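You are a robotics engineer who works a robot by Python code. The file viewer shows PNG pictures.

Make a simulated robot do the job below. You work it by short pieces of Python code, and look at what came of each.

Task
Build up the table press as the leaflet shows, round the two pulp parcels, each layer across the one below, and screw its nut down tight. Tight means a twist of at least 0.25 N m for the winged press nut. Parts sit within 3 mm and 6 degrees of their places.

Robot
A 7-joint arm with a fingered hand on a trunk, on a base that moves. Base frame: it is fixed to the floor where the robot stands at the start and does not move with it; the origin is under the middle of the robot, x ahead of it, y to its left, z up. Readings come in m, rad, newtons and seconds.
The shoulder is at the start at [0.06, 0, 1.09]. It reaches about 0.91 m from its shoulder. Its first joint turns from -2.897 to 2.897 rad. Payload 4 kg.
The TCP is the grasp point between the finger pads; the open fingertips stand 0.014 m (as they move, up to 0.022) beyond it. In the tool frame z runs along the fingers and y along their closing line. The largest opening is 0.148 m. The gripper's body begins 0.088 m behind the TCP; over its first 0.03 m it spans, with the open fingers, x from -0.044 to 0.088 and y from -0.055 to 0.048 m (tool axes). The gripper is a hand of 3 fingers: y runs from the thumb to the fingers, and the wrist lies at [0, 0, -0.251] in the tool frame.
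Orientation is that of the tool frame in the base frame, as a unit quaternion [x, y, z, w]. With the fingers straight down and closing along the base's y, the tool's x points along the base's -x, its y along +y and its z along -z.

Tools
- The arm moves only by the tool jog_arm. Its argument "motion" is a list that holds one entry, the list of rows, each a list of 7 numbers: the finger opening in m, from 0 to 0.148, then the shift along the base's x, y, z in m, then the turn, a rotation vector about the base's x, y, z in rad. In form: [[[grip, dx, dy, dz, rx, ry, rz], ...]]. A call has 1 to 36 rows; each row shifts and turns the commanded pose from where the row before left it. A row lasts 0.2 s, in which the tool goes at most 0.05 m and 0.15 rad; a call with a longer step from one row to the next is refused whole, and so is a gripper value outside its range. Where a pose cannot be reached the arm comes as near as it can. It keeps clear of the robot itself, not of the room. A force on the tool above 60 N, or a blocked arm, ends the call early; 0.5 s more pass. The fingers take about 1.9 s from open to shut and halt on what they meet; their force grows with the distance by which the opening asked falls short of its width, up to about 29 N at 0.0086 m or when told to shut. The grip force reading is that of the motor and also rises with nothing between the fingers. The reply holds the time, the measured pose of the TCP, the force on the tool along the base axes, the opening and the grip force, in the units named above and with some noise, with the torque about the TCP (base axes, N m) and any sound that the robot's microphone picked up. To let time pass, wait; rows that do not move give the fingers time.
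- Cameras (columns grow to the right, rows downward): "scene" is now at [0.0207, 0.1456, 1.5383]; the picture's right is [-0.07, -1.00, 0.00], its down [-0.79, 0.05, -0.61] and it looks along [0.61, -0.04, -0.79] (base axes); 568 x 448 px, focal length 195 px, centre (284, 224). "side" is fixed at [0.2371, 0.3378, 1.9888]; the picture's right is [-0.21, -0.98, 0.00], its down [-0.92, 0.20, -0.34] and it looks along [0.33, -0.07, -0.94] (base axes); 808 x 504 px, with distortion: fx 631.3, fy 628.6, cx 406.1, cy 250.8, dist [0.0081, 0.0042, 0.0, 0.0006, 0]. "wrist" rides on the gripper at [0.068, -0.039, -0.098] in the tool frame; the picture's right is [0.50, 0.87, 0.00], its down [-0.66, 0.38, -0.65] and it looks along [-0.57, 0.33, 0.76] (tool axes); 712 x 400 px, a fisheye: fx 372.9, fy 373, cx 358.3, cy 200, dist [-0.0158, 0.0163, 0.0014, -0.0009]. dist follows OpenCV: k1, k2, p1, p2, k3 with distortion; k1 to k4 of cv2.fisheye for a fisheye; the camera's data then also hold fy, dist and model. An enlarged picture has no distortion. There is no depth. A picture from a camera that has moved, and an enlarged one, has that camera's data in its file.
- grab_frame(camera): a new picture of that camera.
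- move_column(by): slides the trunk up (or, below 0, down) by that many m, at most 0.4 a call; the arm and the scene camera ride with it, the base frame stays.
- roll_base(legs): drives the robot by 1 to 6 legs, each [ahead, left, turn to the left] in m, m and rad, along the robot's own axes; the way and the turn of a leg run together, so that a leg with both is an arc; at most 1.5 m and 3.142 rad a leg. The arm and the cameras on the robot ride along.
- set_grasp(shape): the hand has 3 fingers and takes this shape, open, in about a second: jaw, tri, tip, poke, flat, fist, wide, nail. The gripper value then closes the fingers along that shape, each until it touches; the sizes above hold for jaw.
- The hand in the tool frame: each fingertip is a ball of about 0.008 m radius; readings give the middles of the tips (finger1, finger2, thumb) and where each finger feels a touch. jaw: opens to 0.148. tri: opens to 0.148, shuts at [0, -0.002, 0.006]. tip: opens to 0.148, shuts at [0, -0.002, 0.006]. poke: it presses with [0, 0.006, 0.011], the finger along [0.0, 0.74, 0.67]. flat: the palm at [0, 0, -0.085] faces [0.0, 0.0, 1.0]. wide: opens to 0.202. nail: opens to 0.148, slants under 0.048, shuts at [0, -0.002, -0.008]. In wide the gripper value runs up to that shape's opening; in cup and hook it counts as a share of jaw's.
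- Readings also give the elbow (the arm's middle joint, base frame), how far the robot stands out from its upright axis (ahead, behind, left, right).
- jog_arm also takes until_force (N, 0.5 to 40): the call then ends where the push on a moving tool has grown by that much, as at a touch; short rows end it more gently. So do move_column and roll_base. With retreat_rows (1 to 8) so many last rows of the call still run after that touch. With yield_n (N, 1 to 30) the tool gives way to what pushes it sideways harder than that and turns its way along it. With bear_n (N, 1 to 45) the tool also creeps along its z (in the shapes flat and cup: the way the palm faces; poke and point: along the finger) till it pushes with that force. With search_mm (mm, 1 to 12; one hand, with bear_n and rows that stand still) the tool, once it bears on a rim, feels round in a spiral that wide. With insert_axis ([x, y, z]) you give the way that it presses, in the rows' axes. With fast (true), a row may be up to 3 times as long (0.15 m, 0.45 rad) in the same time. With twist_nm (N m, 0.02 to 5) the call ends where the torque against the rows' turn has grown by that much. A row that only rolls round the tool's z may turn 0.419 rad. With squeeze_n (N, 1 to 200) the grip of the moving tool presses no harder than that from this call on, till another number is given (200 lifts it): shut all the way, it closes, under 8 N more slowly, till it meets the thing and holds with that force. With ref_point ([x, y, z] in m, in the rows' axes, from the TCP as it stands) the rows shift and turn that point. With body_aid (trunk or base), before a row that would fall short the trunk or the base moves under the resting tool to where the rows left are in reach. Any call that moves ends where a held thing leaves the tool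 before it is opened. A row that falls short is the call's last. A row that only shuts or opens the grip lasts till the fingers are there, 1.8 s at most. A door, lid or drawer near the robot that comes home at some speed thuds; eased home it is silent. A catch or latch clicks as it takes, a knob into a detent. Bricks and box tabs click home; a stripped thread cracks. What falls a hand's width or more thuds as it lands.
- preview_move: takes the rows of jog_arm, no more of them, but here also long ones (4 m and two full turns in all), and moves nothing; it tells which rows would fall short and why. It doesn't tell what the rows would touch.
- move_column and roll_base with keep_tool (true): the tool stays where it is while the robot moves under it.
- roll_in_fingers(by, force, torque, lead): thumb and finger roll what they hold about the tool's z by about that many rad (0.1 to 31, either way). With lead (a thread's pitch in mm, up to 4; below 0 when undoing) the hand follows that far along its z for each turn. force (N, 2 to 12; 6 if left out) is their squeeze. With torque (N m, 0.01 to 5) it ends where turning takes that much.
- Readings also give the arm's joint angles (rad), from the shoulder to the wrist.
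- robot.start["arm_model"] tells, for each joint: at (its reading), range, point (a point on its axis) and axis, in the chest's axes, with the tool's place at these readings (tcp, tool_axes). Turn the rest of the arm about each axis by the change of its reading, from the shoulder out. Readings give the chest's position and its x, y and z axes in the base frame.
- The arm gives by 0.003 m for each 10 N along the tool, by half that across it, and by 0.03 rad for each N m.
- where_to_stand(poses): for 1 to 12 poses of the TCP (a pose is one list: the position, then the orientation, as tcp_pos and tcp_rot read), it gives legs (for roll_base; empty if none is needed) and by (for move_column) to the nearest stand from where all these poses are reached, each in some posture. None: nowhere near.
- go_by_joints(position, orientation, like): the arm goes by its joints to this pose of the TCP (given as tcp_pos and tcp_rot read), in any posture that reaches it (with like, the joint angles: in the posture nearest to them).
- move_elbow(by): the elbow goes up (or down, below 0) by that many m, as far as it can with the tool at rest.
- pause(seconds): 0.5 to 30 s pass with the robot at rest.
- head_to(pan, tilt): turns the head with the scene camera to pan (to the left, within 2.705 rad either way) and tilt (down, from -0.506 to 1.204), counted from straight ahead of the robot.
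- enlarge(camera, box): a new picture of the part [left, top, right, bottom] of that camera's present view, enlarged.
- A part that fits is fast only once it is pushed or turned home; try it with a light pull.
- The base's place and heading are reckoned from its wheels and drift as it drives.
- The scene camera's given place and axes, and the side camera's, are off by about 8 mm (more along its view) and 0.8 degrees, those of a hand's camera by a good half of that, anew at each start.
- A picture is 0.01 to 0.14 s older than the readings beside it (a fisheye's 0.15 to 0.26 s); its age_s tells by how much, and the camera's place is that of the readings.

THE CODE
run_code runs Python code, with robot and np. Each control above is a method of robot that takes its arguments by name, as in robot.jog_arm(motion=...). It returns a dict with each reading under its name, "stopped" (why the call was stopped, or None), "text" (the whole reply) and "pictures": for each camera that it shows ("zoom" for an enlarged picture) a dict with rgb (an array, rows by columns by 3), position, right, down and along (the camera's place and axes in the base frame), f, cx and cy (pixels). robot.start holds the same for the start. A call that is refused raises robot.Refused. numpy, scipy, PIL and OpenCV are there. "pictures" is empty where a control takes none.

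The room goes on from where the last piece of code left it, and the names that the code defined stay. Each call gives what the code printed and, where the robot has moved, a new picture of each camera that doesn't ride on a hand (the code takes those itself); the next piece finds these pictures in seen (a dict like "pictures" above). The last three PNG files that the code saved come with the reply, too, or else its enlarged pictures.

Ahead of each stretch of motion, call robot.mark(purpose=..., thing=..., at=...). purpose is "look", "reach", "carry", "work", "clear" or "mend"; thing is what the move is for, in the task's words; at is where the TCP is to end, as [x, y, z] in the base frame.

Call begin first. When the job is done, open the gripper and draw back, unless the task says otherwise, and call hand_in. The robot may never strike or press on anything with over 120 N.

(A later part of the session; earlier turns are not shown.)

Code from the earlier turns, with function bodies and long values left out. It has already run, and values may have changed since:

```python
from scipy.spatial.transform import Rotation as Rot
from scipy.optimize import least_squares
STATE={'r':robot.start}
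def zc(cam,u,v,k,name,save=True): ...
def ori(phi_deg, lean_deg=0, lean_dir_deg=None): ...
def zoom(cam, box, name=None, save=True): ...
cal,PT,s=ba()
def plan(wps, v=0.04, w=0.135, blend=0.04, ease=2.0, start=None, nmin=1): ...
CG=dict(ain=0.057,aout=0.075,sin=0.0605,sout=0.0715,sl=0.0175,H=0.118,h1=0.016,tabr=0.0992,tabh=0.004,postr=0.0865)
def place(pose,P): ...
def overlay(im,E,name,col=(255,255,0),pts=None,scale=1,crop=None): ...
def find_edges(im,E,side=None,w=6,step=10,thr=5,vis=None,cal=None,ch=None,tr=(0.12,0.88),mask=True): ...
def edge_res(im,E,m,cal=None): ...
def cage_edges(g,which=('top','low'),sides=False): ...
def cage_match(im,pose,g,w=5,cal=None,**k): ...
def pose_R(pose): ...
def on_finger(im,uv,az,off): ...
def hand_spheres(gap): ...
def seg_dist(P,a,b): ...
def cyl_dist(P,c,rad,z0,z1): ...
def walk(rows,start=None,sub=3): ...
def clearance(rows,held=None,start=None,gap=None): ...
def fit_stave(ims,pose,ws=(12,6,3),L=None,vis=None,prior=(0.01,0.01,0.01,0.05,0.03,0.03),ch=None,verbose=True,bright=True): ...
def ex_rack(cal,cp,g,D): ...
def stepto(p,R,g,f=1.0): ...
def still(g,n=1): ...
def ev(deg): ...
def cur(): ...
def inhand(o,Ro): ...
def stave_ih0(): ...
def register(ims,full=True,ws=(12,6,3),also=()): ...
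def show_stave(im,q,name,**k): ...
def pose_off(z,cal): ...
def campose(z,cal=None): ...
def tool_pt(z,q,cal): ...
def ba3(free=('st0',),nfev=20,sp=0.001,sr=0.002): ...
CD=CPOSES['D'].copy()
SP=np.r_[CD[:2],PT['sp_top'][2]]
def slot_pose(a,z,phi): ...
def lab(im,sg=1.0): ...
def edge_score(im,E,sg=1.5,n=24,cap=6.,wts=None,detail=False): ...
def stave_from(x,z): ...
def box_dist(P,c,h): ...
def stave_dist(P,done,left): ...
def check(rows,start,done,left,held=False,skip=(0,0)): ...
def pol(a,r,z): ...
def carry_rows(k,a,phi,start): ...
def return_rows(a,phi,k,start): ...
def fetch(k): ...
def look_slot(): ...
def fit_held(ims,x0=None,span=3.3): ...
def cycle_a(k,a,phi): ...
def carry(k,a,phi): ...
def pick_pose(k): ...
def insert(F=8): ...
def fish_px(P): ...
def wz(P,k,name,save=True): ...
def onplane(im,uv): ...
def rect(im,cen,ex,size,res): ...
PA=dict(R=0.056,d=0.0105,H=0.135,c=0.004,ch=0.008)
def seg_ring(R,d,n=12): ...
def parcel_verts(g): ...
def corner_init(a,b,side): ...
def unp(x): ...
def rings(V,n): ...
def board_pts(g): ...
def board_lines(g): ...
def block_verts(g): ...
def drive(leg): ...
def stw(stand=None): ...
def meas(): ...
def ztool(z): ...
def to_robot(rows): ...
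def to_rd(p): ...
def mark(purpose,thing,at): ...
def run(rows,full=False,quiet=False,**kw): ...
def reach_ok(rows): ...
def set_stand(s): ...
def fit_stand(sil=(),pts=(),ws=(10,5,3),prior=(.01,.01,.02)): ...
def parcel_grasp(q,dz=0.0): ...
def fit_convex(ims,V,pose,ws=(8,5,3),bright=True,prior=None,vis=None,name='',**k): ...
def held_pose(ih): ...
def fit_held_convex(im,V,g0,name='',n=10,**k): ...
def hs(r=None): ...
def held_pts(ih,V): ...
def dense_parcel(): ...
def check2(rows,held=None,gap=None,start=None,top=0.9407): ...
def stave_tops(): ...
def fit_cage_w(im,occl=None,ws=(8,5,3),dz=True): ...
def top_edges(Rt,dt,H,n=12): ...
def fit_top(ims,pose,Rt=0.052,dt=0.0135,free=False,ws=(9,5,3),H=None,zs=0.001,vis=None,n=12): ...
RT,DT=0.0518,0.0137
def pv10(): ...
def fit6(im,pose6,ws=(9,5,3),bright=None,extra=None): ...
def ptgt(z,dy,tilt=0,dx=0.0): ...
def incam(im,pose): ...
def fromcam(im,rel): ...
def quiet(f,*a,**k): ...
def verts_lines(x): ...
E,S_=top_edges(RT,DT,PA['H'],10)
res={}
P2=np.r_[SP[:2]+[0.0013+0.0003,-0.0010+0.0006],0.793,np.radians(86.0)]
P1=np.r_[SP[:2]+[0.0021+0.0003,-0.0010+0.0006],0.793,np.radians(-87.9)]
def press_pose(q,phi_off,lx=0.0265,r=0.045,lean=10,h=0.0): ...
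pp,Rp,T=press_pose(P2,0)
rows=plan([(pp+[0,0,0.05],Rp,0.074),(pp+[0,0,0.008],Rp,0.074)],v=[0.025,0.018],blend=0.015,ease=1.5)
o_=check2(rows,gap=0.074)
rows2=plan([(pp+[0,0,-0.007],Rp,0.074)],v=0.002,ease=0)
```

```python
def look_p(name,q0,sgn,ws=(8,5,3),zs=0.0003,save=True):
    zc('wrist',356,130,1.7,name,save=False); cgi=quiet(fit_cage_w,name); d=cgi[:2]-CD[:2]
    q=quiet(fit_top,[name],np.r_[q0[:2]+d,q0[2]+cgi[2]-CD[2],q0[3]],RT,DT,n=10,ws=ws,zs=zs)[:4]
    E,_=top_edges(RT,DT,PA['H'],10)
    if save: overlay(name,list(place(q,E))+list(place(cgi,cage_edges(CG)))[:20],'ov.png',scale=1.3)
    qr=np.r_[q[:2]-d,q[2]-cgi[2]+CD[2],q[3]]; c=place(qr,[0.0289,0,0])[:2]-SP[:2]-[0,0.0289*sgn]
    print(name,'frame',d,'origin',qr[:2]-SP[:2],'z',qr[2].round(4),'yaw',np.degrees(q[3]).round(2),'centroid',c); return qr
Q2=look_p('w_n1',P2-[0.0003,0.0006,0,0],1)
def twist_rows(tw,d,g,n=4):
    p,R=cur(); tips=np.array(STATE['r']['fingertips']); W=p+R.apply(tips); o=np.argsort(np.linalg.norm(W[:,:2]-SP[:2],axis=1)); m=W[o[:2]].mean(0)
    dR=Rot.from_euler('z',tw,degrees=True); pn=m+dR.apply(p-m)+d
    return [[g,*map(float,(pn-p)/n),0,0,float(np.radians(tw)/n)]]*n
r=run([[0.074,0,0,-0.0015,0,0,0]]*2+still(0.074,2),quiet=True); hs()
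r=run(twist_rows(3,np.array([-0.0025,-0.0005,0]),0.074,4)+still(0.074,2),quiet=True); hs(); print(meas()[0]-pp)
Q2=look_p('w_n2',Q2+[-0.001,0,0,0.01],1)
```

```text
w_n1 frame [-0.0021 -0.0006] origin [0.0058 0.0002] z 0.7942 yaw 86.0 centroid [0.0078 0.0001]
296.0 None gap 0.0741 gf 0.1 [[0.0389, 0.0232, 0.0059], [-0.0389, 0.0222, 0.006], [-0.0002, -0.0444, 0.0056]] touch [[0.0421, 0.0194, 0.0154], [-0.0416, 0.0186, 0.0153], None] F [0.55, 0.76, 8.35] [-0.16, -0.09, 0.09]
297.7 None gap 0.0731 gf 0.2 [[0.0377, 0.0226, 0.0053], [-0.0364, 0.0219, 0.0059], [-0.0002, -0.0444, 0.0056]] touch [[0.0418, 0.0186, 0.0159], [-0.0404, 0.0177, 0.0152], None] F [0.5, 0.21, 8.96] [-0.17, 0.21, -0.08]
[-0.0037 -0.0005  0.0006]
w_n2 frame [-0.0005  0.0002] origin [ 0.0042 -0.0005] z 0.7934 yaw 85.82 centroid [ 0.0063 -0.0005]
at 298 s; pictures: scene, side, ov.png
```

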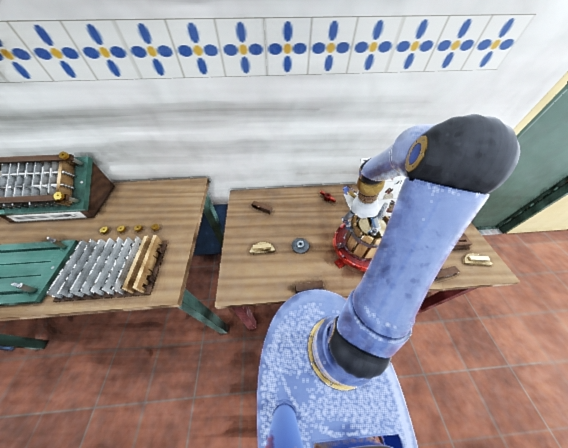

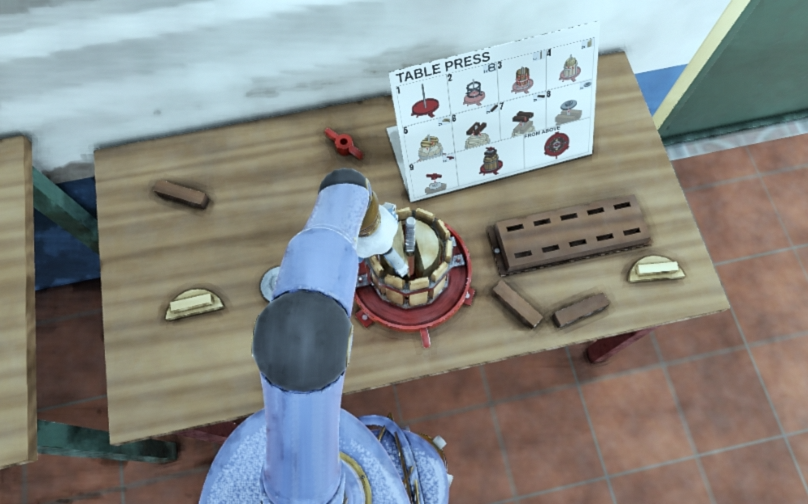

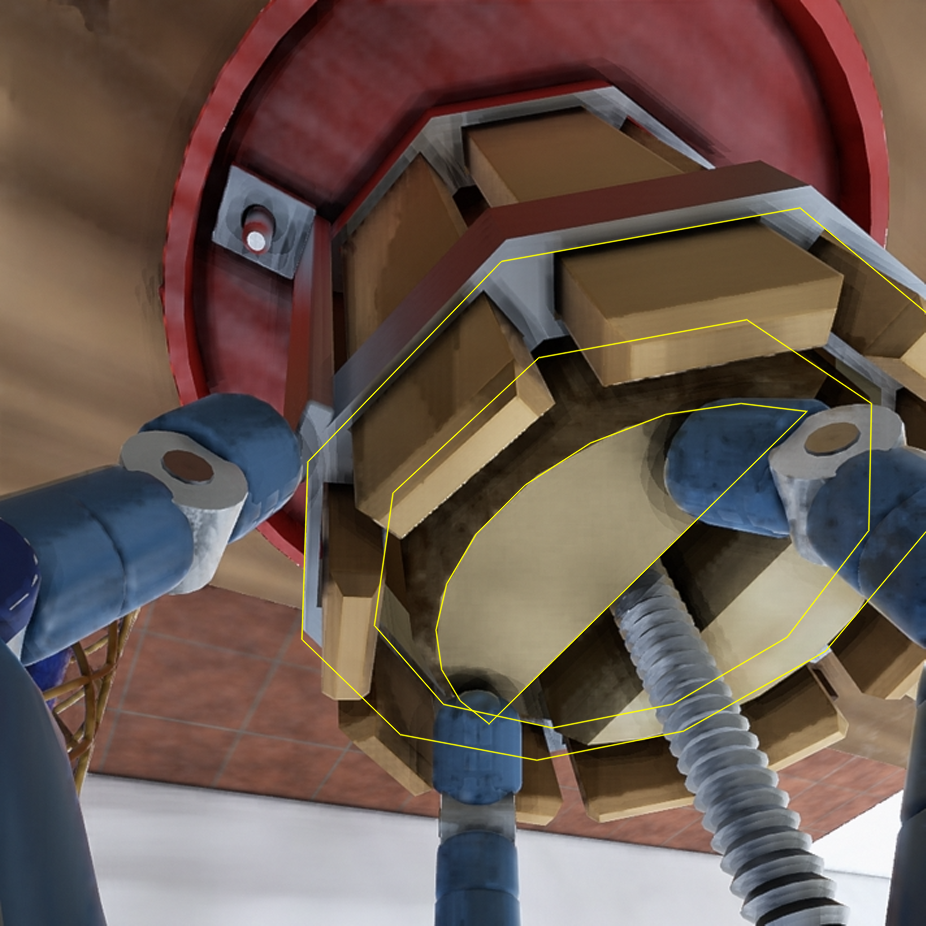

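```python
print(STATE['r']['text'])
def fit_cage_ms(im,occl=None):
    E=cage_edges(CG); best=None
    for dx in (-0.004,-0.002,0,0.002,0.004):
        for dy in (-0.003,0,0.003):
            pose=CD+[dx,dy,0,0]
            for w in (8,5,3):
                m=cage_match(im,pose,CG,w,thr=3); m=m[np.isin(m[:,0],np.arange(20))]
                s=least_squares(lambda x:np.r_[edge_res(im,place(x,E),m)/2,(x-CD)/[.004,.004,.001,.005]],pose,loss='cauchy',f_scale=.5,x_scale=.001); pose=s.x
            sc=(np.abs(edge_res(im,place(pose,E),m))<0.8).sum()
            if best is None or sc>best[0]: best=(sc,pose)
    print(im,'frame seen - model',best[1]-CD,'inl',best[0]); return best[1]
E,_=top_edges(RT,DT,PA['H'],10)
for im,f in (('w_n1','ov.png'),('w_n2','ov2.png')):
    cgi=fit_cage_ms(im); d=cgi-CD
    b=fit_top([im],P2+d,RT,DT,n=10,ws=(10,6,3),zs=0.0003)[:4]; a=fit_top([im],P1+d,RT,DT,n=10,ws=(10,6,3),zs=0.0003)[:4]
    print('p2 rel',b[:2]-d[:2]-SP[:2],'p1 rel',a[:2]-d[:2]-SP[:2])
    overlay(im,list(place(a,E))+list(place(b,E))+list(place(cgi,cage_edges(CG)))[:20],f,scale=1.3)
```

```text
clock: 297.7
tcp_pos: [0.6263, 0.295, 0.9392]
tcp_rot: [0.996, -0.011, -0.002, 0.09]
force: [0.3, 0.8, 8.3]
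mean force: [0.5, 0.21, 8.96]
moment: [-0.17, 0.21, -0.08]
finger_gap: 0.0731
grasp_force: 0.2
shape: jaw
fingertips: [[0.0377, 0.0226, 0.0053], [-0.0364, 0.0219, 0.0059], [-0.0002, -0.0444, 0.0056]]
touch: [[0.0418, 0.0186, 0.0159], [-0.0404, 0.0177, 0.0152], -]
joint angles: [0.476, 0.384, 0.173, 1.99, -0.349, 0.752, 1.524]
elbow: [0.3821, 0.4072, 1.392]
joints allow a turn about the tool's z of: [2.618, -5.061]
trunk travel left (down, up): [-0.528, 0.062]
robot x, y, heading: [0.183, 0.4775, -0.007]
stands out: [0.542, 0.315, 0.329, 0.295]
chest position: [0.1795, 0.4761, 1.0921]
chest axes: [[1.0, -0.003, 0.0003], [0.003, 1.0, -0.0003], [-0.0003, 0.0003, 1.0]]
head pan, tilt: [-0.068, 0.918]
w_n1 frame seen - model [ 0.0027  0.001  -0.0005  0.0006] inl 63
['w_n1'] [0.6311 0.2494 0.7926] yaw 86.0 Rt,dt [0.0518 0.0137] n [59] med 0.14
['w_n1'] [0.6316 0.249  0.7926] yaw -87.89 Rt,dt [0.0518 0.0137] n [46] med 0.13
p2 rel [ 0.001  -0.0015] p1 rel [ 0.0015 -0.002 ]
w_n2 frame seen - model [ 0.0026  0.0012 -0.0003 -0.0002] inl 62
['w_n2'] [0.631  0.2494 0.7928] yaw 85.89 Rt,dt [0.0518 0.0137] n [56] med 0.15
['w_n2'] [0.6314 0.249  0.7928] yaw -88.08 Rt,dt [0.0518 0.0137] n [44] med 0.14
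p2 rel [ 0.001  -0.0017] p1 rel [ 0.0014 -0.0021]
at 298 s; pictures: ov.png, ov2.png
```

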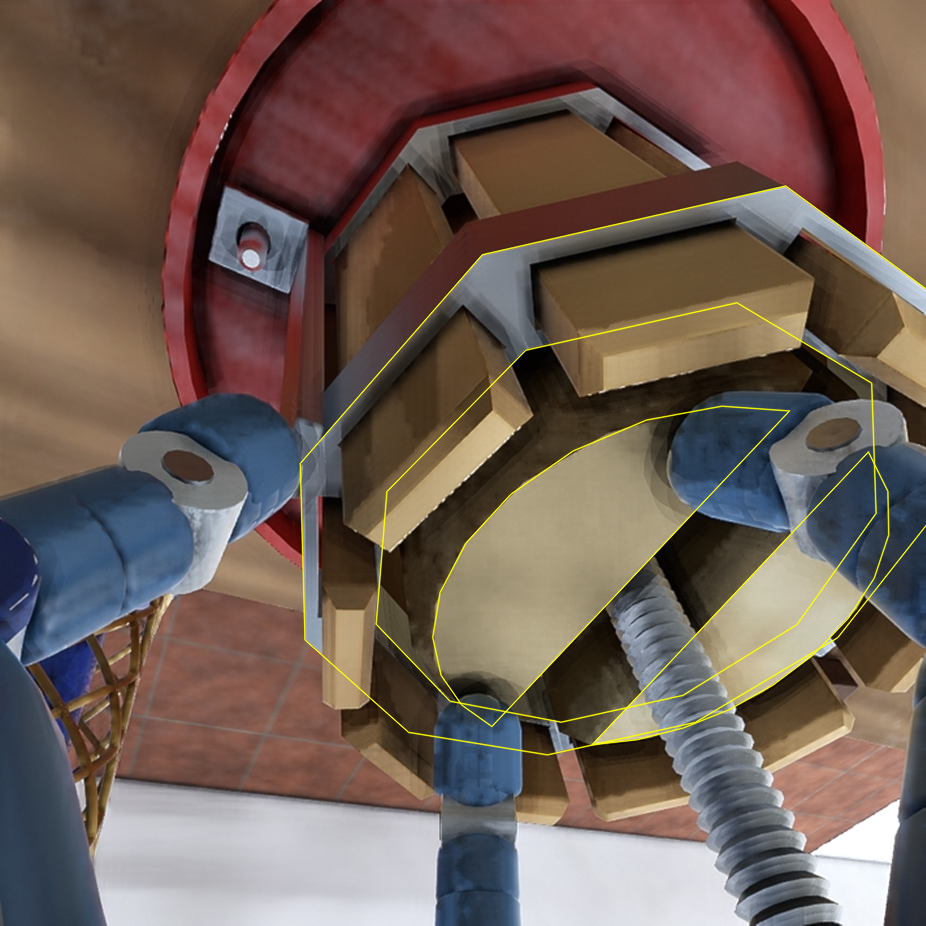

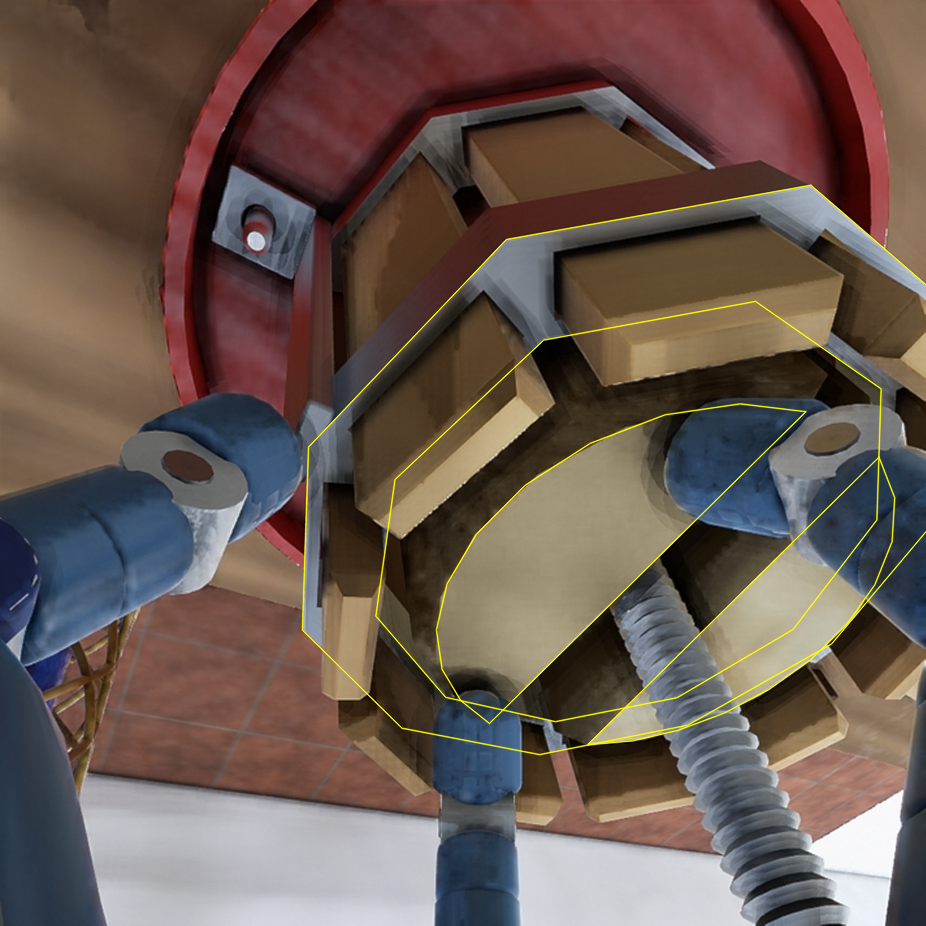

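```python
def rot_rows(rv_deg,d,g,n=4):
    p,R=cur(); tips=np.array(STATE['r']['fingertips']); W=p+R.apply(tips); o=np.argsort(np.linalg.norm(W[:,:2]-SP[:2],axis=1)); m=W[o[:2]].mean(0)-[0,0,0.01]
    rv=np.radians(rv_deg); dR=Rot.from_rotvec(rv); pn=m+dR.apply(p-m)+d
    return [[g,*map(float,(pn-p)/n),*map(float,rv/n)]]*n
def look2(name,A,B,save=True):
    zc('wrist',356,130,1.7,name,save=False); cgi=quiet(fit_cage_ms,name); d=cgi-CD; out=[]
    for nm,q0,sgn in (('p1',A,-1),('p2',B,1)):
        best=None
        for dx,dyaw in ((0,0),(-0.002,0.03*sgn),(-0.001,0.015*sgn),(-0.002,0.06*sgn)):
            q=quiet(fit_top,[name],q0+d+[dx,0,0,dyaw],RT,DT,n=10,ws=(8,5,3),zs=0.0003)[:4]
            E,S=top_edges(RT,DT,PA['H'],10); m=find_edges(name,place(q,E),pose_R(q).apply(S),w=3,step=6,thr=1.5); sc=(np.abs(edge_res(name,place(q,E),m))<0.7).sum() if len(m) else 0
            if best is None or sc>best[0]: best=(sc,q)
        q=best[1]; qr=q-d; out.append(qr); c=place(qr,[0.0289,0,0])[:2]-SP[:2]-[0,0.0289*sgn]
        print(name,nm,'inl',best[0],'origin',qr[:2]-SP[:2],'z',qr[2].round(4),'yaw',np.degrees(qr[3]).round(2),'centroid',c)
    if save: overlay(name,list(place(out[0]+d,E))+list(place(out[1]+d,E))+list(place(cgi,cage_edges(CG)))[:20],'ov.png',scale=1.3)
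    return out
r=run(rot_rows([1.5,1.0,0],np.array([0,0,-0.004]),0.074,3)+still(0.074,2),quiet=True); hs()
r=run(rot_rows([0,0,4],np.array([-0.002,0,0]),0.074,4)+still(0.074,2),quiet=True); hs(); print(meas()[0]-pp)
Q1,Q2=look2('w_n3',P1-[0.0003,0.0006,0,0],P2-[0.0003,0.0006,0,0])
```

```text
299.2 None gap 0.0749 gf 0.0 [[0.0382, 0.0226, 0.0059], [-0.042, 0.024, 0.0058], [-0.0002, -0.0444, 0.0056]] touch [[0.0406, 0.0196, 0.0152], [-0.0443, 0.0231, 0.0149], None] F [0.32, 1.56, 15.83] [-0.33, -0.27, 0.0]
300.8 None gap 0.0749 gf 0.0 [[0.0404, 0.0235, 0.005], [-0.0393, 0.0221, 0.0057], [-0.0002, -0.0444, 0.0056]] touch [[0.0438, 0.0209, 0.0154], [-0.041, 0.02, 0.0144], None] F [-2.28, 0.04, 17.43] [-0.37, -0.48, -0.17]
[-0.0075 -0.0002  0.0003]
w_n3 p1 inl 44 origin [ 0.0012 -0.0022] z 0.7931 yaw -87.95 centroid [ 0.0022 -0.0022]
w_n3 p2 inl 45 origin [ 0.0013 -0.0017] z 0.7934 yaw 86.41 centroid [ 0.0031 -0.0017]
at 301 s; pictures: scene, side, ov.png
```

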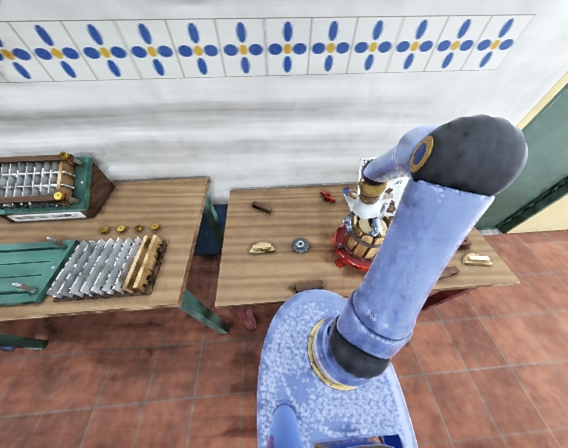

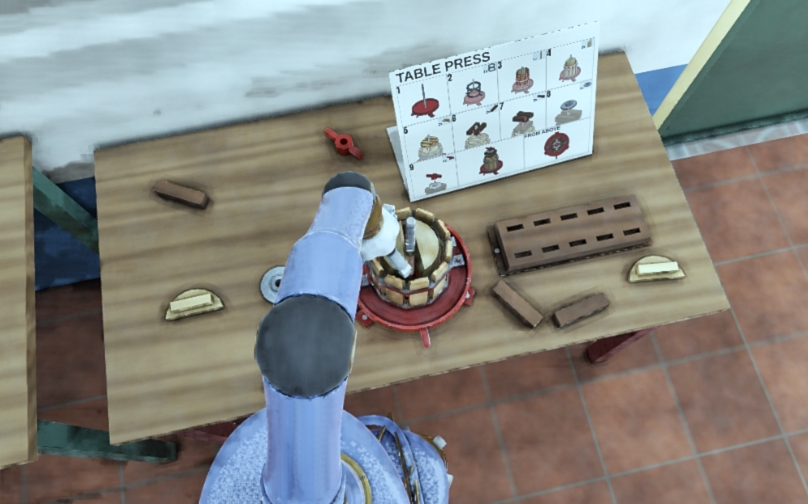

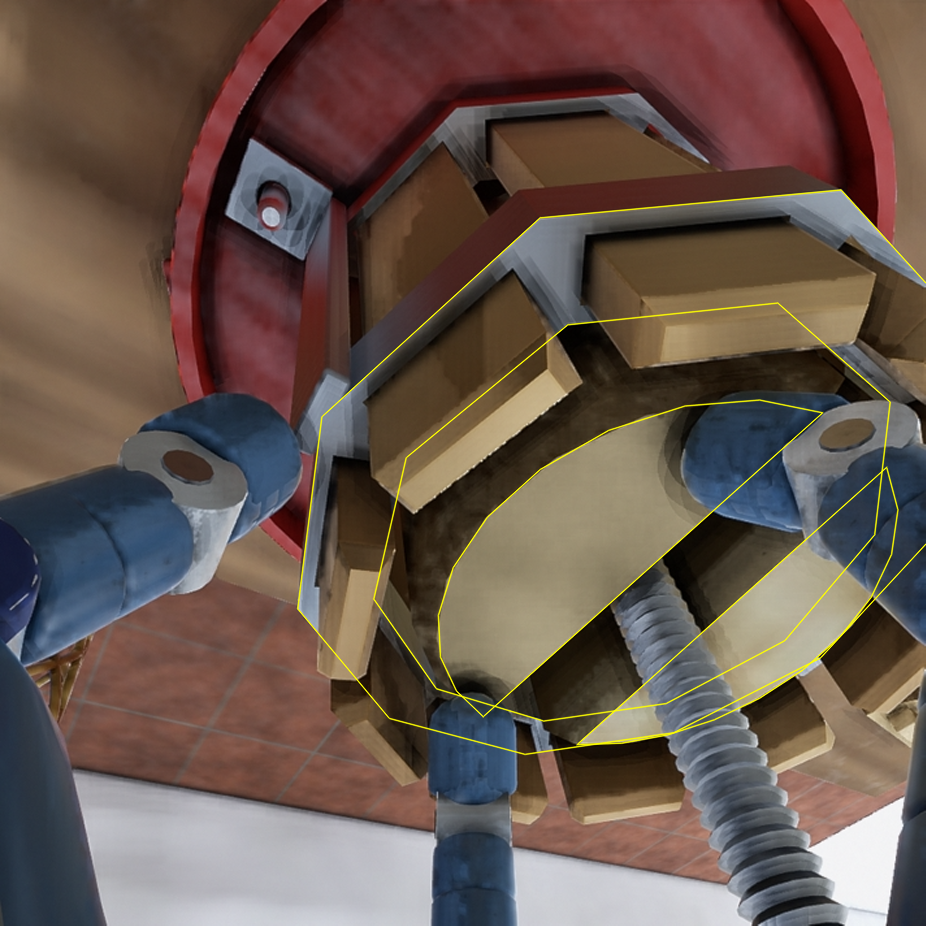

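```python
TIPAZ={'f1':60,'f2':-60,'th':180}
def tip_tool(k,r): return {'f1':np.array([0.866*r,r/2,0.0057]),'f2':np.array([-0.866*r,r/2,0.0057]),'th':np.array([0,-r,0.0057])}[k]
def pad_pose(c,k,psi,lean,r=0.082):
    R=ori(psi-180-TIPAZ[k],lean,psi); return np.array(c)-R.apply(tip_tool(k,r)),R
def ring_clear(P,rad):
    """clearance of spheres to staves (annulus) and the frame"""
    q=np.linalg.norm(P[:,:2]-SP[:2],axis=1); out=[]
    for r0,r1,zt in ((0.0636,0.076,0.9407),(0.060,0.084,0.912)):
        dr=np.maximum(np.maximum(r0-q,q-r1),0); dz=np.maximum(P[:,2]-zt,0); out.append(np.hypot(dr,dz)-rad)
    return np.minimum(*out)
def check3(rows,start=None,verbose=True):
    out=[]
    for p,R,g in walk(rows,start):
        S=hand_spheres(g); P=p+R.apply(S[:,:3]); out.append(((cyl_dist(P,SP,0.008,0.79,SP[2])-S[:,3]).min(),ring_clear(P,S[:,3]).min()))
    o=np.array(out).reshape(len(rows),3,2).min(1)
    if verbose: print('spindle',o[:,0].round(3),'\nring',o[:,1].round(3))
    return o
# the wrist camera reads about (+0.0025,+0.001) against the frame here, the fingertip contact told the same side
c2=place(P2,[0.0195,-0.046,PA['H']+0.009]); print(c2-np.r_[SP[:2],0])
pq,Rq=pad_pose(c2,'f1',146,15); print(pq,[ (pq+Rq.apply(tip_tool(k,0.082))-np.r_[SP[:2],0]).round(4) for k in ('f1','f2','th')])
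p,R=cur()
wps=[(p+[0,0.001,0.026],R,0.074),(pq+[0,0,0.056],Rq,0.148),(pq+[0,0,0.008],Rq,0.148)]
rows=plan(wps,v=[0.012,0.006,0.014],w=0.05,blend=0.008,ease=1.5); print(len(rows)); o=check3(rows); print(reach_ok(rows))
print(np.array(rows)[:,0].round(3))
# fingertip position as the wrist camera sees it, against the reading
im='w_n3'; cgi=quiet(fit_cage_ms,im); print(cgi-CD)
pm,Rm=meas(); print([ (pm+Rm.apply(t)-np.r_[SP[:2],0]).round(4) for t in STATE['r']['fingertips']])
overlay(im,[],'ov.png',pts=np.array([pm+Rm.apply(t) for t in STATE['r']['fingertips']]),scale=1.3)
```

```text
[0.0488 0.0158 0.9379]
[0.6094 0.3108 0.9221] [array([0.0488, 0.0158, 0.9379]), array([-0.0894,  0.0234,  0.906 ]), array([-0.0099,  0.1412,  0.906 ])]
13
spindle [0.006 0.007 0.008 0.013 0.017 0.02  0.025 0.025 0.023 0.023 0.023 0.023 0.023] 
ring [0.006 0.008 0.009 0.017 0.016 0.016 0.015 0.015 0.014 0.009 0.008 0.002 0.001]
True
[0.074 0.074 0.074 0.086 0.099 0.112 0.126 0.139 0.148 0.148 0.148 0.148 0.148]
[ 0.0008  0.002   0.0001 -0.0006]
[array([0.0391, 0.0269, 0.9377]), array([-0.0406,  0.0243,  0.937 ]), array([-0.0047,  0.0917,  0.9261])]
at 301 s; pictures: scene, side, ov.png
```

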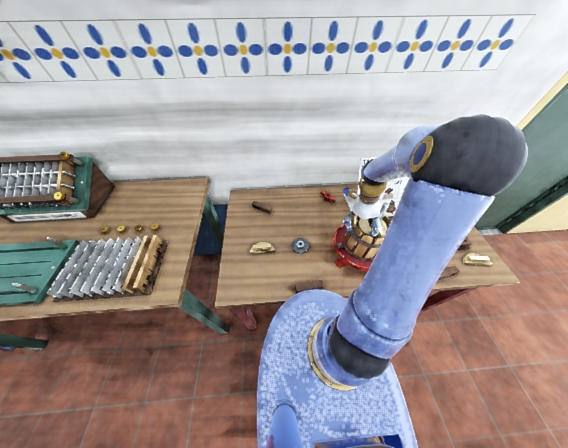

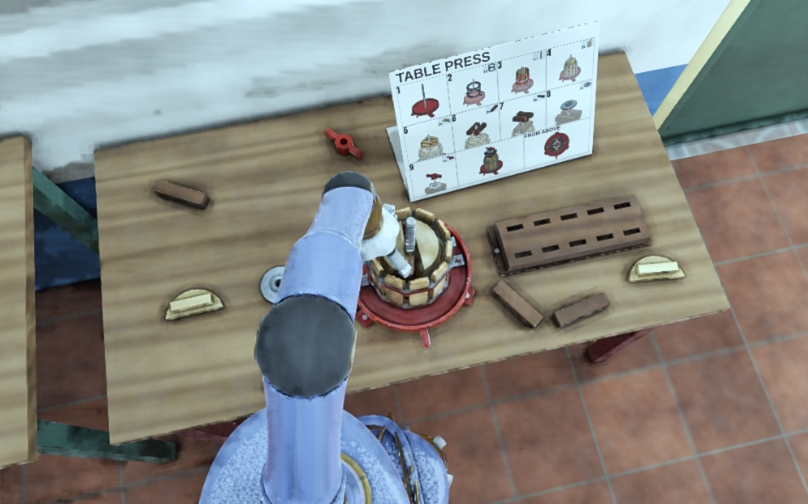

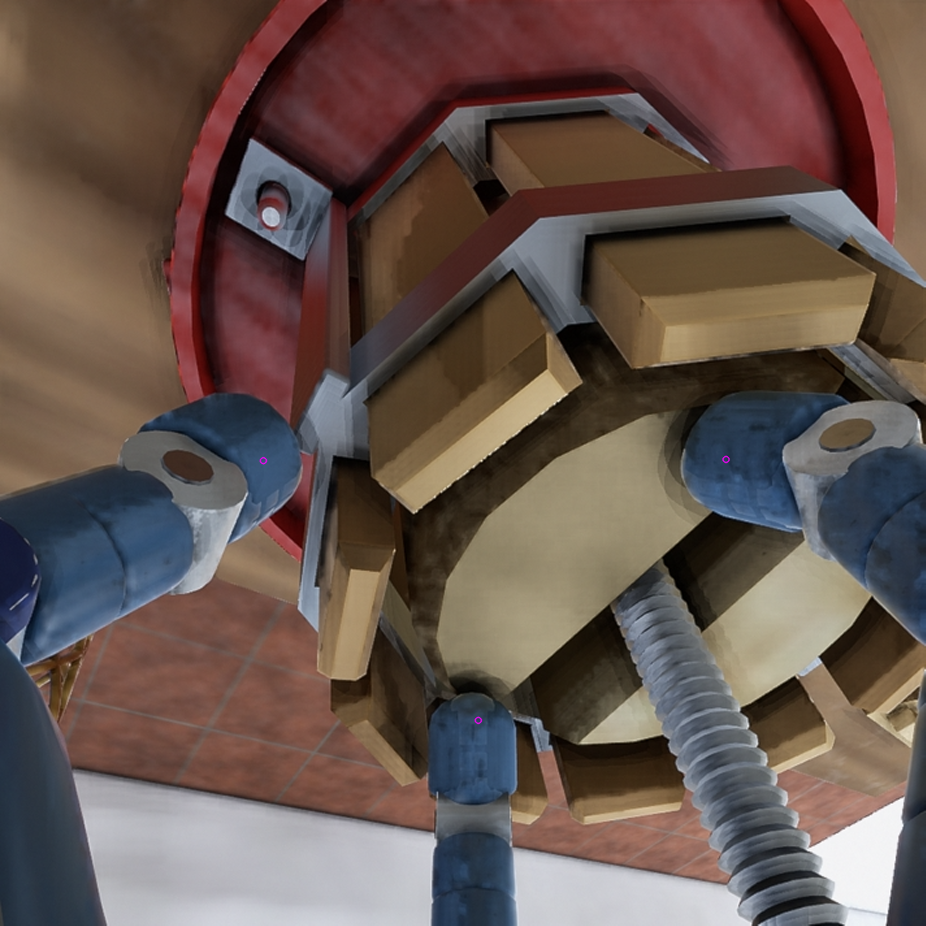

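```python
c2=place(P2,[0.0195,-0.046,PA['H']+0.009])+[0.0005,0.0008,0]
pq,Rq=pad_pose(c2,'f1',140,14); print([ (pq+Rq.apply(tip_tool(k,0.082))-np.r_[SP[:2],0]).round(4) for k in ('f1','f2','th')])
p,R=cur(); p=meas()[0]*[0,0,0]+p
wps=[(p+[0,0.001,0.028],R,0.074),(pq+[0,0,0.056],Rq,0.148),(pq+[0,0,0.007],Rq,0.148)]
rows=plan(wps,v=[0.012,0.006,0.014],w=0.05,blend=0.008,ease=1.5); o=check3(rows)
if reach_ok(rows) and o.min()>0.002:
    mark('mend','pulp parcel 2',pq)
    r=run(rows+still(0.148,1),quiet=True); hs(); print(meas()[0]-pq)
    zc('wrist',440,160,1.6,'w_n4',save=False); cgi=fit_cage_ms('w_n4'); d=cgi-CD
    b=fit_top(['w_n4'],Q2+d,RT,DT,n=10,ws=(10,6,3),zs=0.0003)[:4]
    pm,Rm=meas(); t1=pm+Rm.apply(STATE['r']['fingertips'][0]); print('tip in parcel frame',pose_R(b).inv().apply(t1-b[:3]))
    overlay('w_n4',list(place(b,E))+list(place(cgi,cage_edges(CG)))[:20],'ov.png',pts=np.array([t1,np.r_[t1[:2],b[2]+PA['H']]]),scale=1.3)
    zc('scene',367,234,7,'c_n4')
```

```text
[array([0.0493, 0.0166, 0.9379]), array([-0.0877,  0.039 ,  0.9081]), array([0.0036, 0.1478, 0.9081])]
spindle [0.006 0.007 0.008 0.014 0.018 0.022 0.025 0.03  0.028 0.027 0.027 0.027 0.027 0.027] 
ring [0.006 0.008 0.01  0.018 0.018 0.018 0.018 0.018 0.019 0.018 0.012 0.012 0.006 0.004]
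304.2 None gap 0.1472 gf 0.0 [[0.071, 0.0412, 0.0055], [-0.0711, 0.0401, 0.0061], [-0.0001, -0.0823, 0.006]] touch None F [0.3, -0.5, -0.5] [0.02, 0.04, 0.03]
[-0.0003 -0.0005  0.0006]
w_n4 frame seen - model [ 0.0027  0.0021 -0.0005  0.0016] inl 55
['w_n4'] [0.6323 0.2503 0.7933] yaw 87.58 Rt,dt [0.0518 0.0137] n [78] med 0.15
tip in parcel frame [ 0.0174 -0.0435  0.1447]
at 304 s; pictures: scene, side, ov.png, c_n4.png
```

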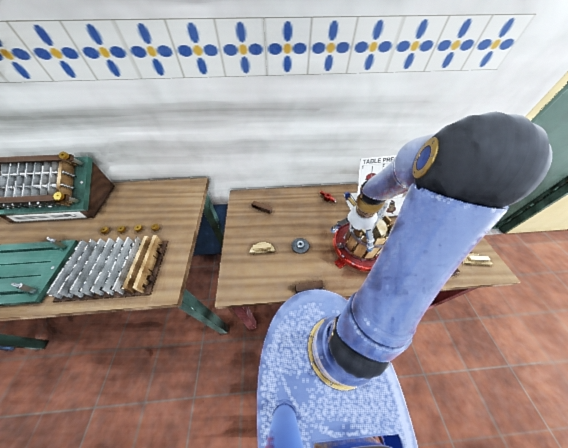

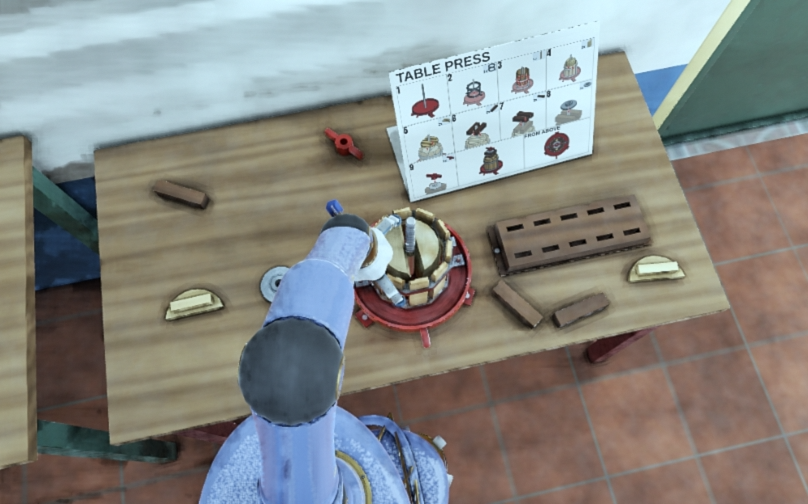

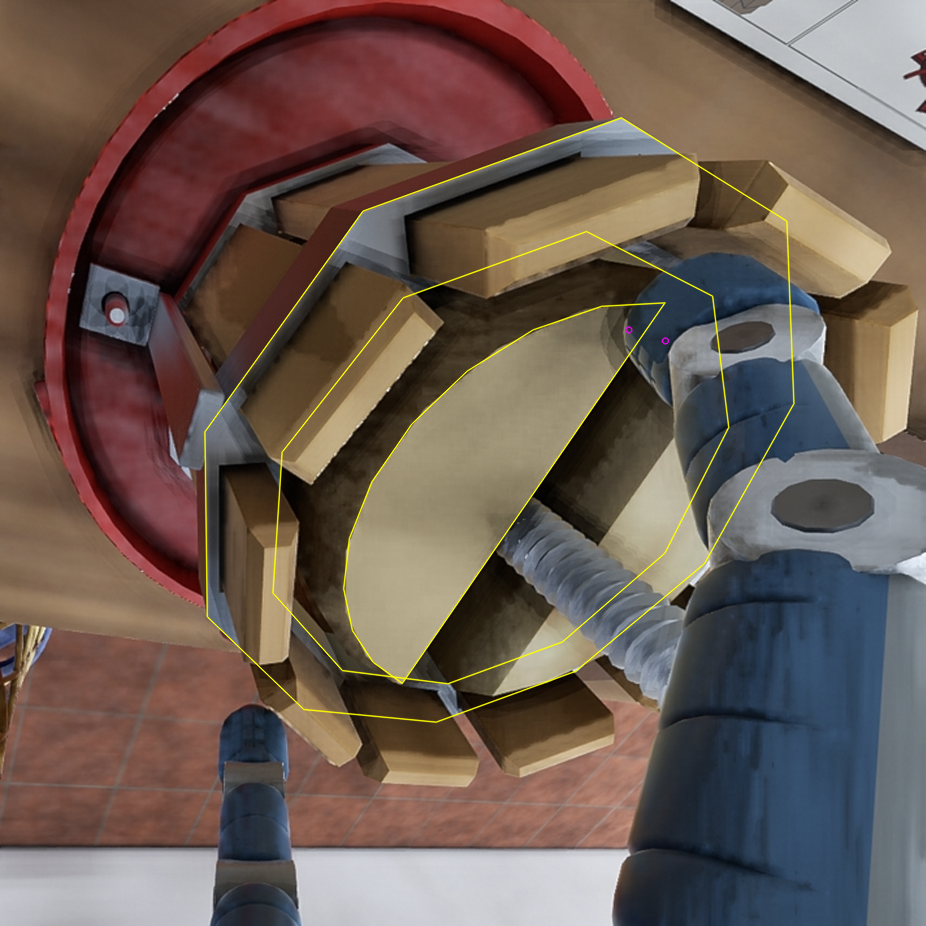

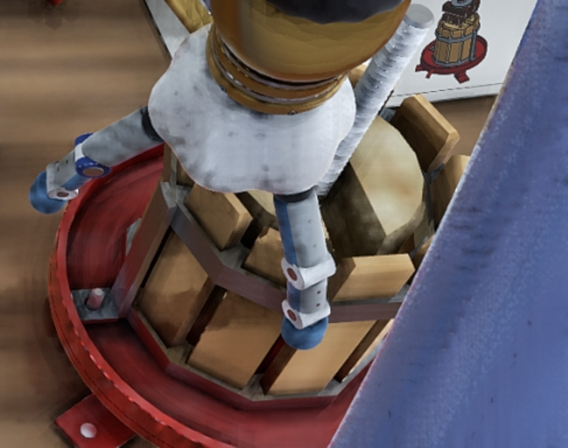

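```python
Q2=b-d; g=0.148
r=run([[g,0.001,0.0015,0.0003,0,0,0],[g,0.0005,0.001,-0.0003,0,0,0],[g,-0.0003,0.0002,-0.002,0,0,0],[g,-0.0008,0.0005,-0.002,0,0,0],[g,-0.0008,0.0005,-0.002,0,0,0]]+still(g,2),quiet=True); hs(); print(meas()[0]-pq)
def look3(name,q0,u=440,v=160,k='f1',save=True):
    zc('wrist',u,v,1.6,name,save=False); cgi=quiet(fit_cage_ms,name); d=cgi-CD; E,S=top_edges(RT,DT,PA['H'],10); best=None
    for dx in (0,-0.002,-0.004):
        q=quiet(fit_top,[name],q0+d+[dx,0,0,0],RT,DT,n=10,ws=(8,5,3),zs=0.0003)[:4]
        m=find_edges(name,place(q,E),pose_R(q).apply(S),w=3,step=6,thr=1.5); sc=(np.abs(edge_res(name,place(q,E),m))<0.7).sum() if len(m) else 0
        if best is None or sc>best[0]: best=(sc,q)
    q=best[1]; qr=q-d; sgn=np.sign(np.sin(q[3])); c=place(qr,[0.0289,0,0])[:2]-SP[:2]-[0,0.0289*sgn]
    # tilt: free 6-dof fit of the top face only
    x0=np.r_[place(q,[0,0,PA['H']]),q[3],0,0]; x=x0.copy(); E0=E-[0,0,PA['H']]
    for w in (4,3):
        m=find_edges(name,place(x,E0),pose_R(x).apply(S),w=w,step=6,thr=1.5)
        x=least_squares(lambda x:np.r_[edge_res(name,place(x,E0),m)/1.0,(x-x0)/[.01,.01,.002,.1,.05,.05]],x,loss='cauchy',f_scale=.7,x_scale=.001).x
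    pm,Rm=meas(); t1=pm+Rm.apply(STATE['r']['fingertips'][['f1','f2','th'].index(k)])
    print(name,'frame',d[:3],'inl',best[0],'origin',qr[:2]-SP[:2],'z',qr[2].round(4),'yaw',np.degrees(qr[3]).round(2),'centroid',c,'| free: top',x[:3]-d[:3]-np.r_[SP[:2],0],'tilt',np.degrees(x[4:]).round(2),'| tip local',pose_R(q).inv().apply(t1-q[:3]))
    if save: overlay(name,list(place(q,E))+list(place(cgi,cage_edges(CG)))[:20],'ov.png',pts=np.array([t1]),scale=1.3)
    return qr
Q2n=look3('w_n5',Q2)
```

```text
305.9 None gap 0.1479 gf 0.1 [[0.0717, 0.042, 0.0056], [-0.0711, 0.0401, 0.0061], [-0.0001, -0.0823, 0.006]] touch [[0.0709, 0.0411, 0.0117], None, None] F [-0.38, 0.1, 2.15] [-0.11, -0.17, -0.03]
[-0.0006  0.0052 -0.0039]
w_n5 frame [ 0.0014  0.0012 -0.0001] inl 54 origin [ 0.0022 -0.0017] z 0.7937 yaw 87.29 centroid [ 0.0035 -0.0017] | free: top [ 0.0021 -0.0018  0.9294] tilt [0.13 0.29] | tip local [ 0.0233 -0.0445  0.1406]
at 306 s; pictures: scene, side, ov.png
```

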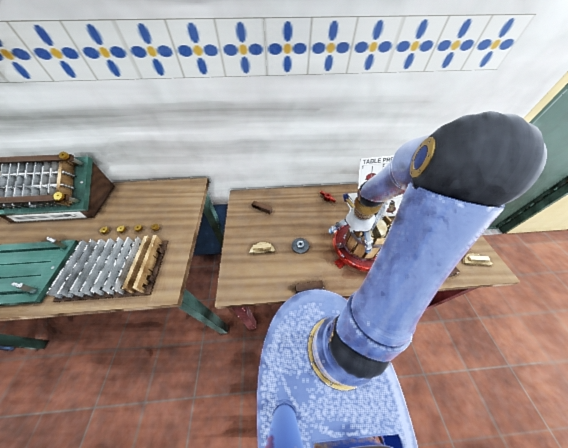

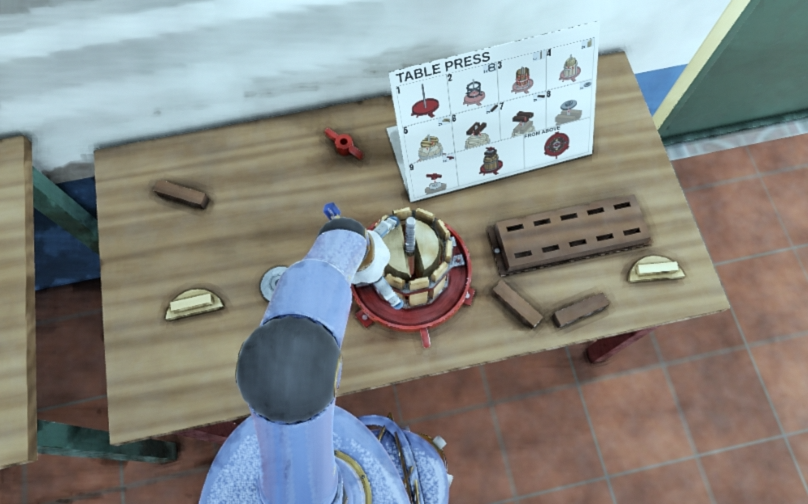

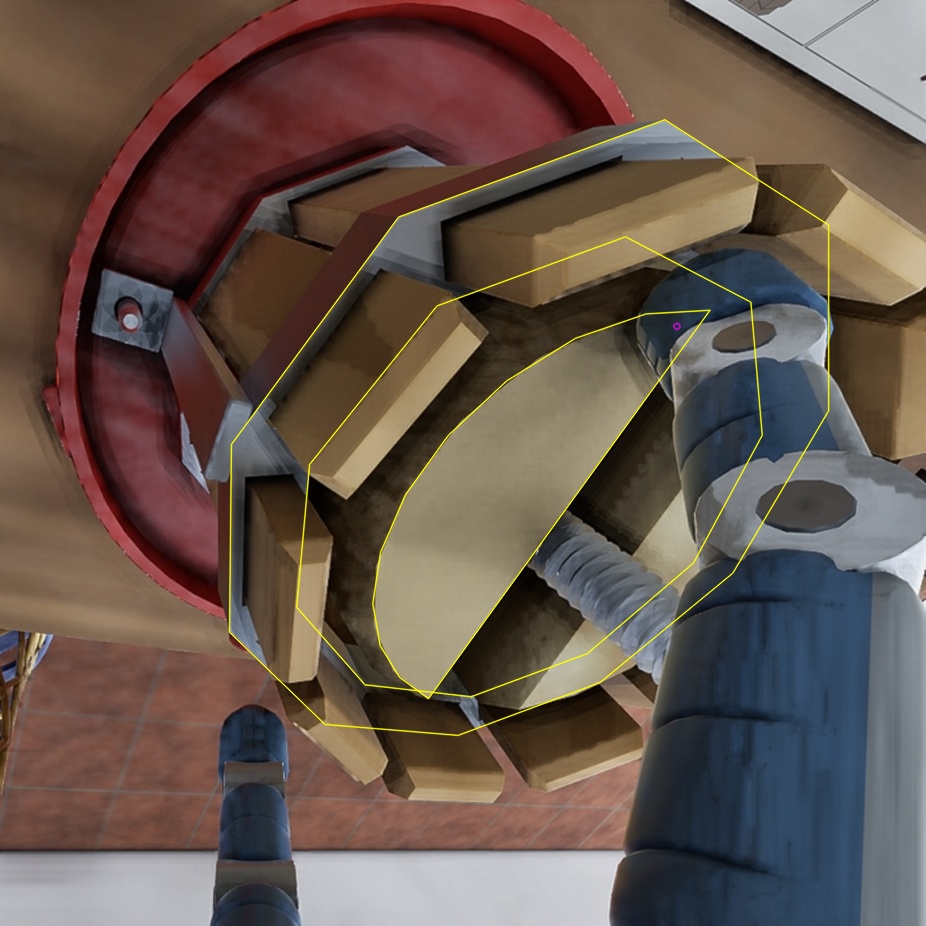

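```python
r=run([[g,-0.0008,0.0001,-0.002,0,0,0]]*4+still(g,2),quiet=True); hs(); print(meas()[0]-pq)
Q2n=look3('w_n6',Q2)
```

```text
307.6 None gap 0.1479 gf 0.0 [[0.0734, 0.0419, 0.0042], [-0.0711, 0.0401, 0.0061], [-0.0001, -0.0823, 0.006]] touch [[0.0725, 0.0408, 0.0101], None, None] F [0.4, 1.28, 8.83] [-0.56, -0.65, 0.09]
[-0.0031  0.0037 -0.0076]
w_n6 frame [ 0.0016  0.0015 -0.0004] inl 55 origin [ 0.002 -0.002] z 0.7937 yaw 87.34 centroid [ 0.0034 -0.0021] | free: top [ 0.0017 -0.0025  0.9292] tilt [-0.11  0.76] | tip local [ 0.0223 -0.0435  0.1406]
at 308 s; pictures: scene, side, ov.png
```

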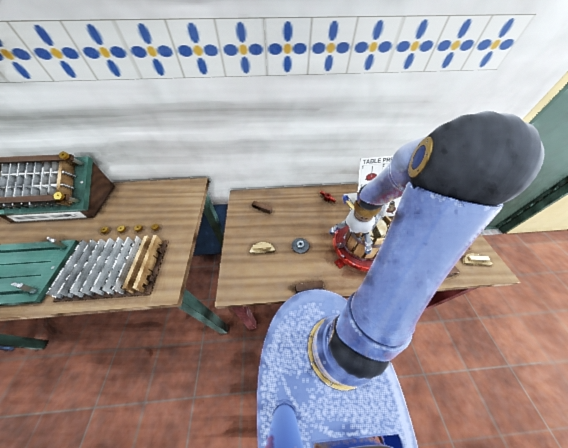

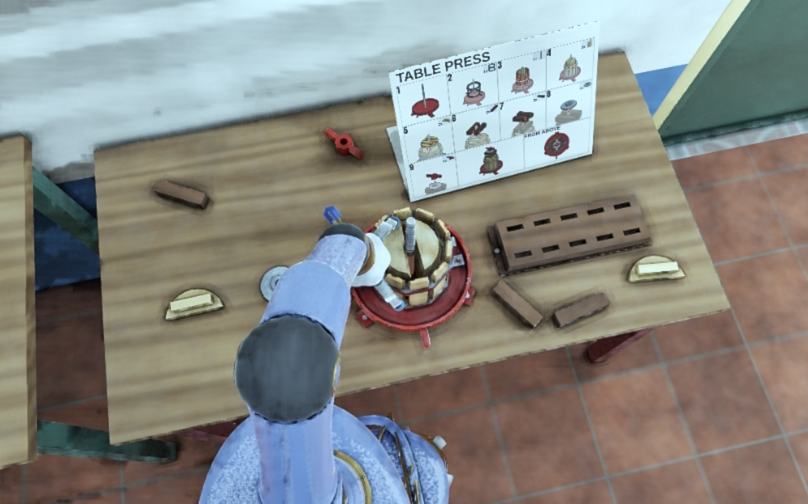

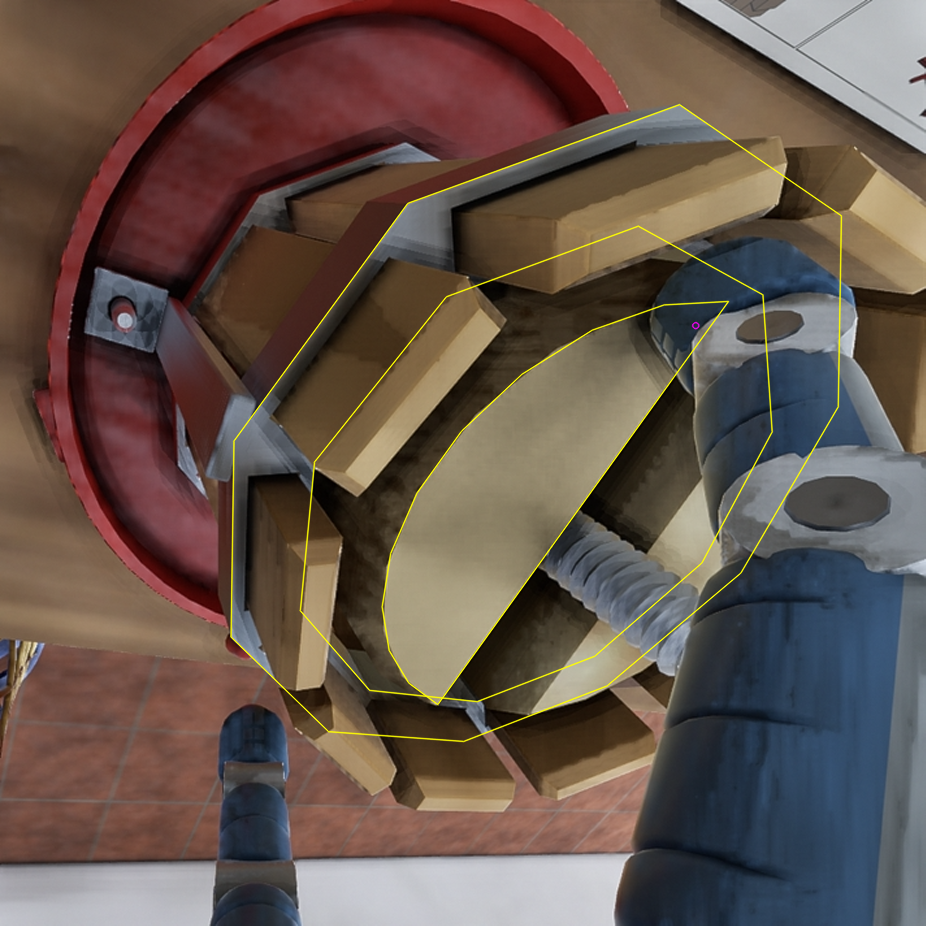

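```python
r=run([[g,-0.00125,0.0002,-0.0012,0,0,0]]*4+still(g,2),quiet=True); hs(); print(meas()[0]-pq)
Q2n=look3('w_n7',Q2)
```

```text
309.3 None gap 0.1479 gf 0.0 [[0.0758, 0.0435, 0.0039], [-0.0711, 0.0401, 0.0061], [-0.0001, -0.0823, 0.006]] touch [[0.0747, 0.0422, 0.0076], None, None] F [4.5, 0.09, 14.72] [-0.78, -0.92, 0.24]
[-0.005   0.0045 -0.0111]
w_n7 frame [0.0009 0.0007 0.0003] inl 57 origin [ 0.0018 -0.0018] z 0.7937 yaw 87.36 centroid [ 0.0032 -0.0018] | free: top [ 0.0015 -0.0024  0.9291] tilt [-0.31  0.68] | tip local [ 0.0224 -0.0445  0.1386]
at 309 s; pictures: scene, side, ov.png
```

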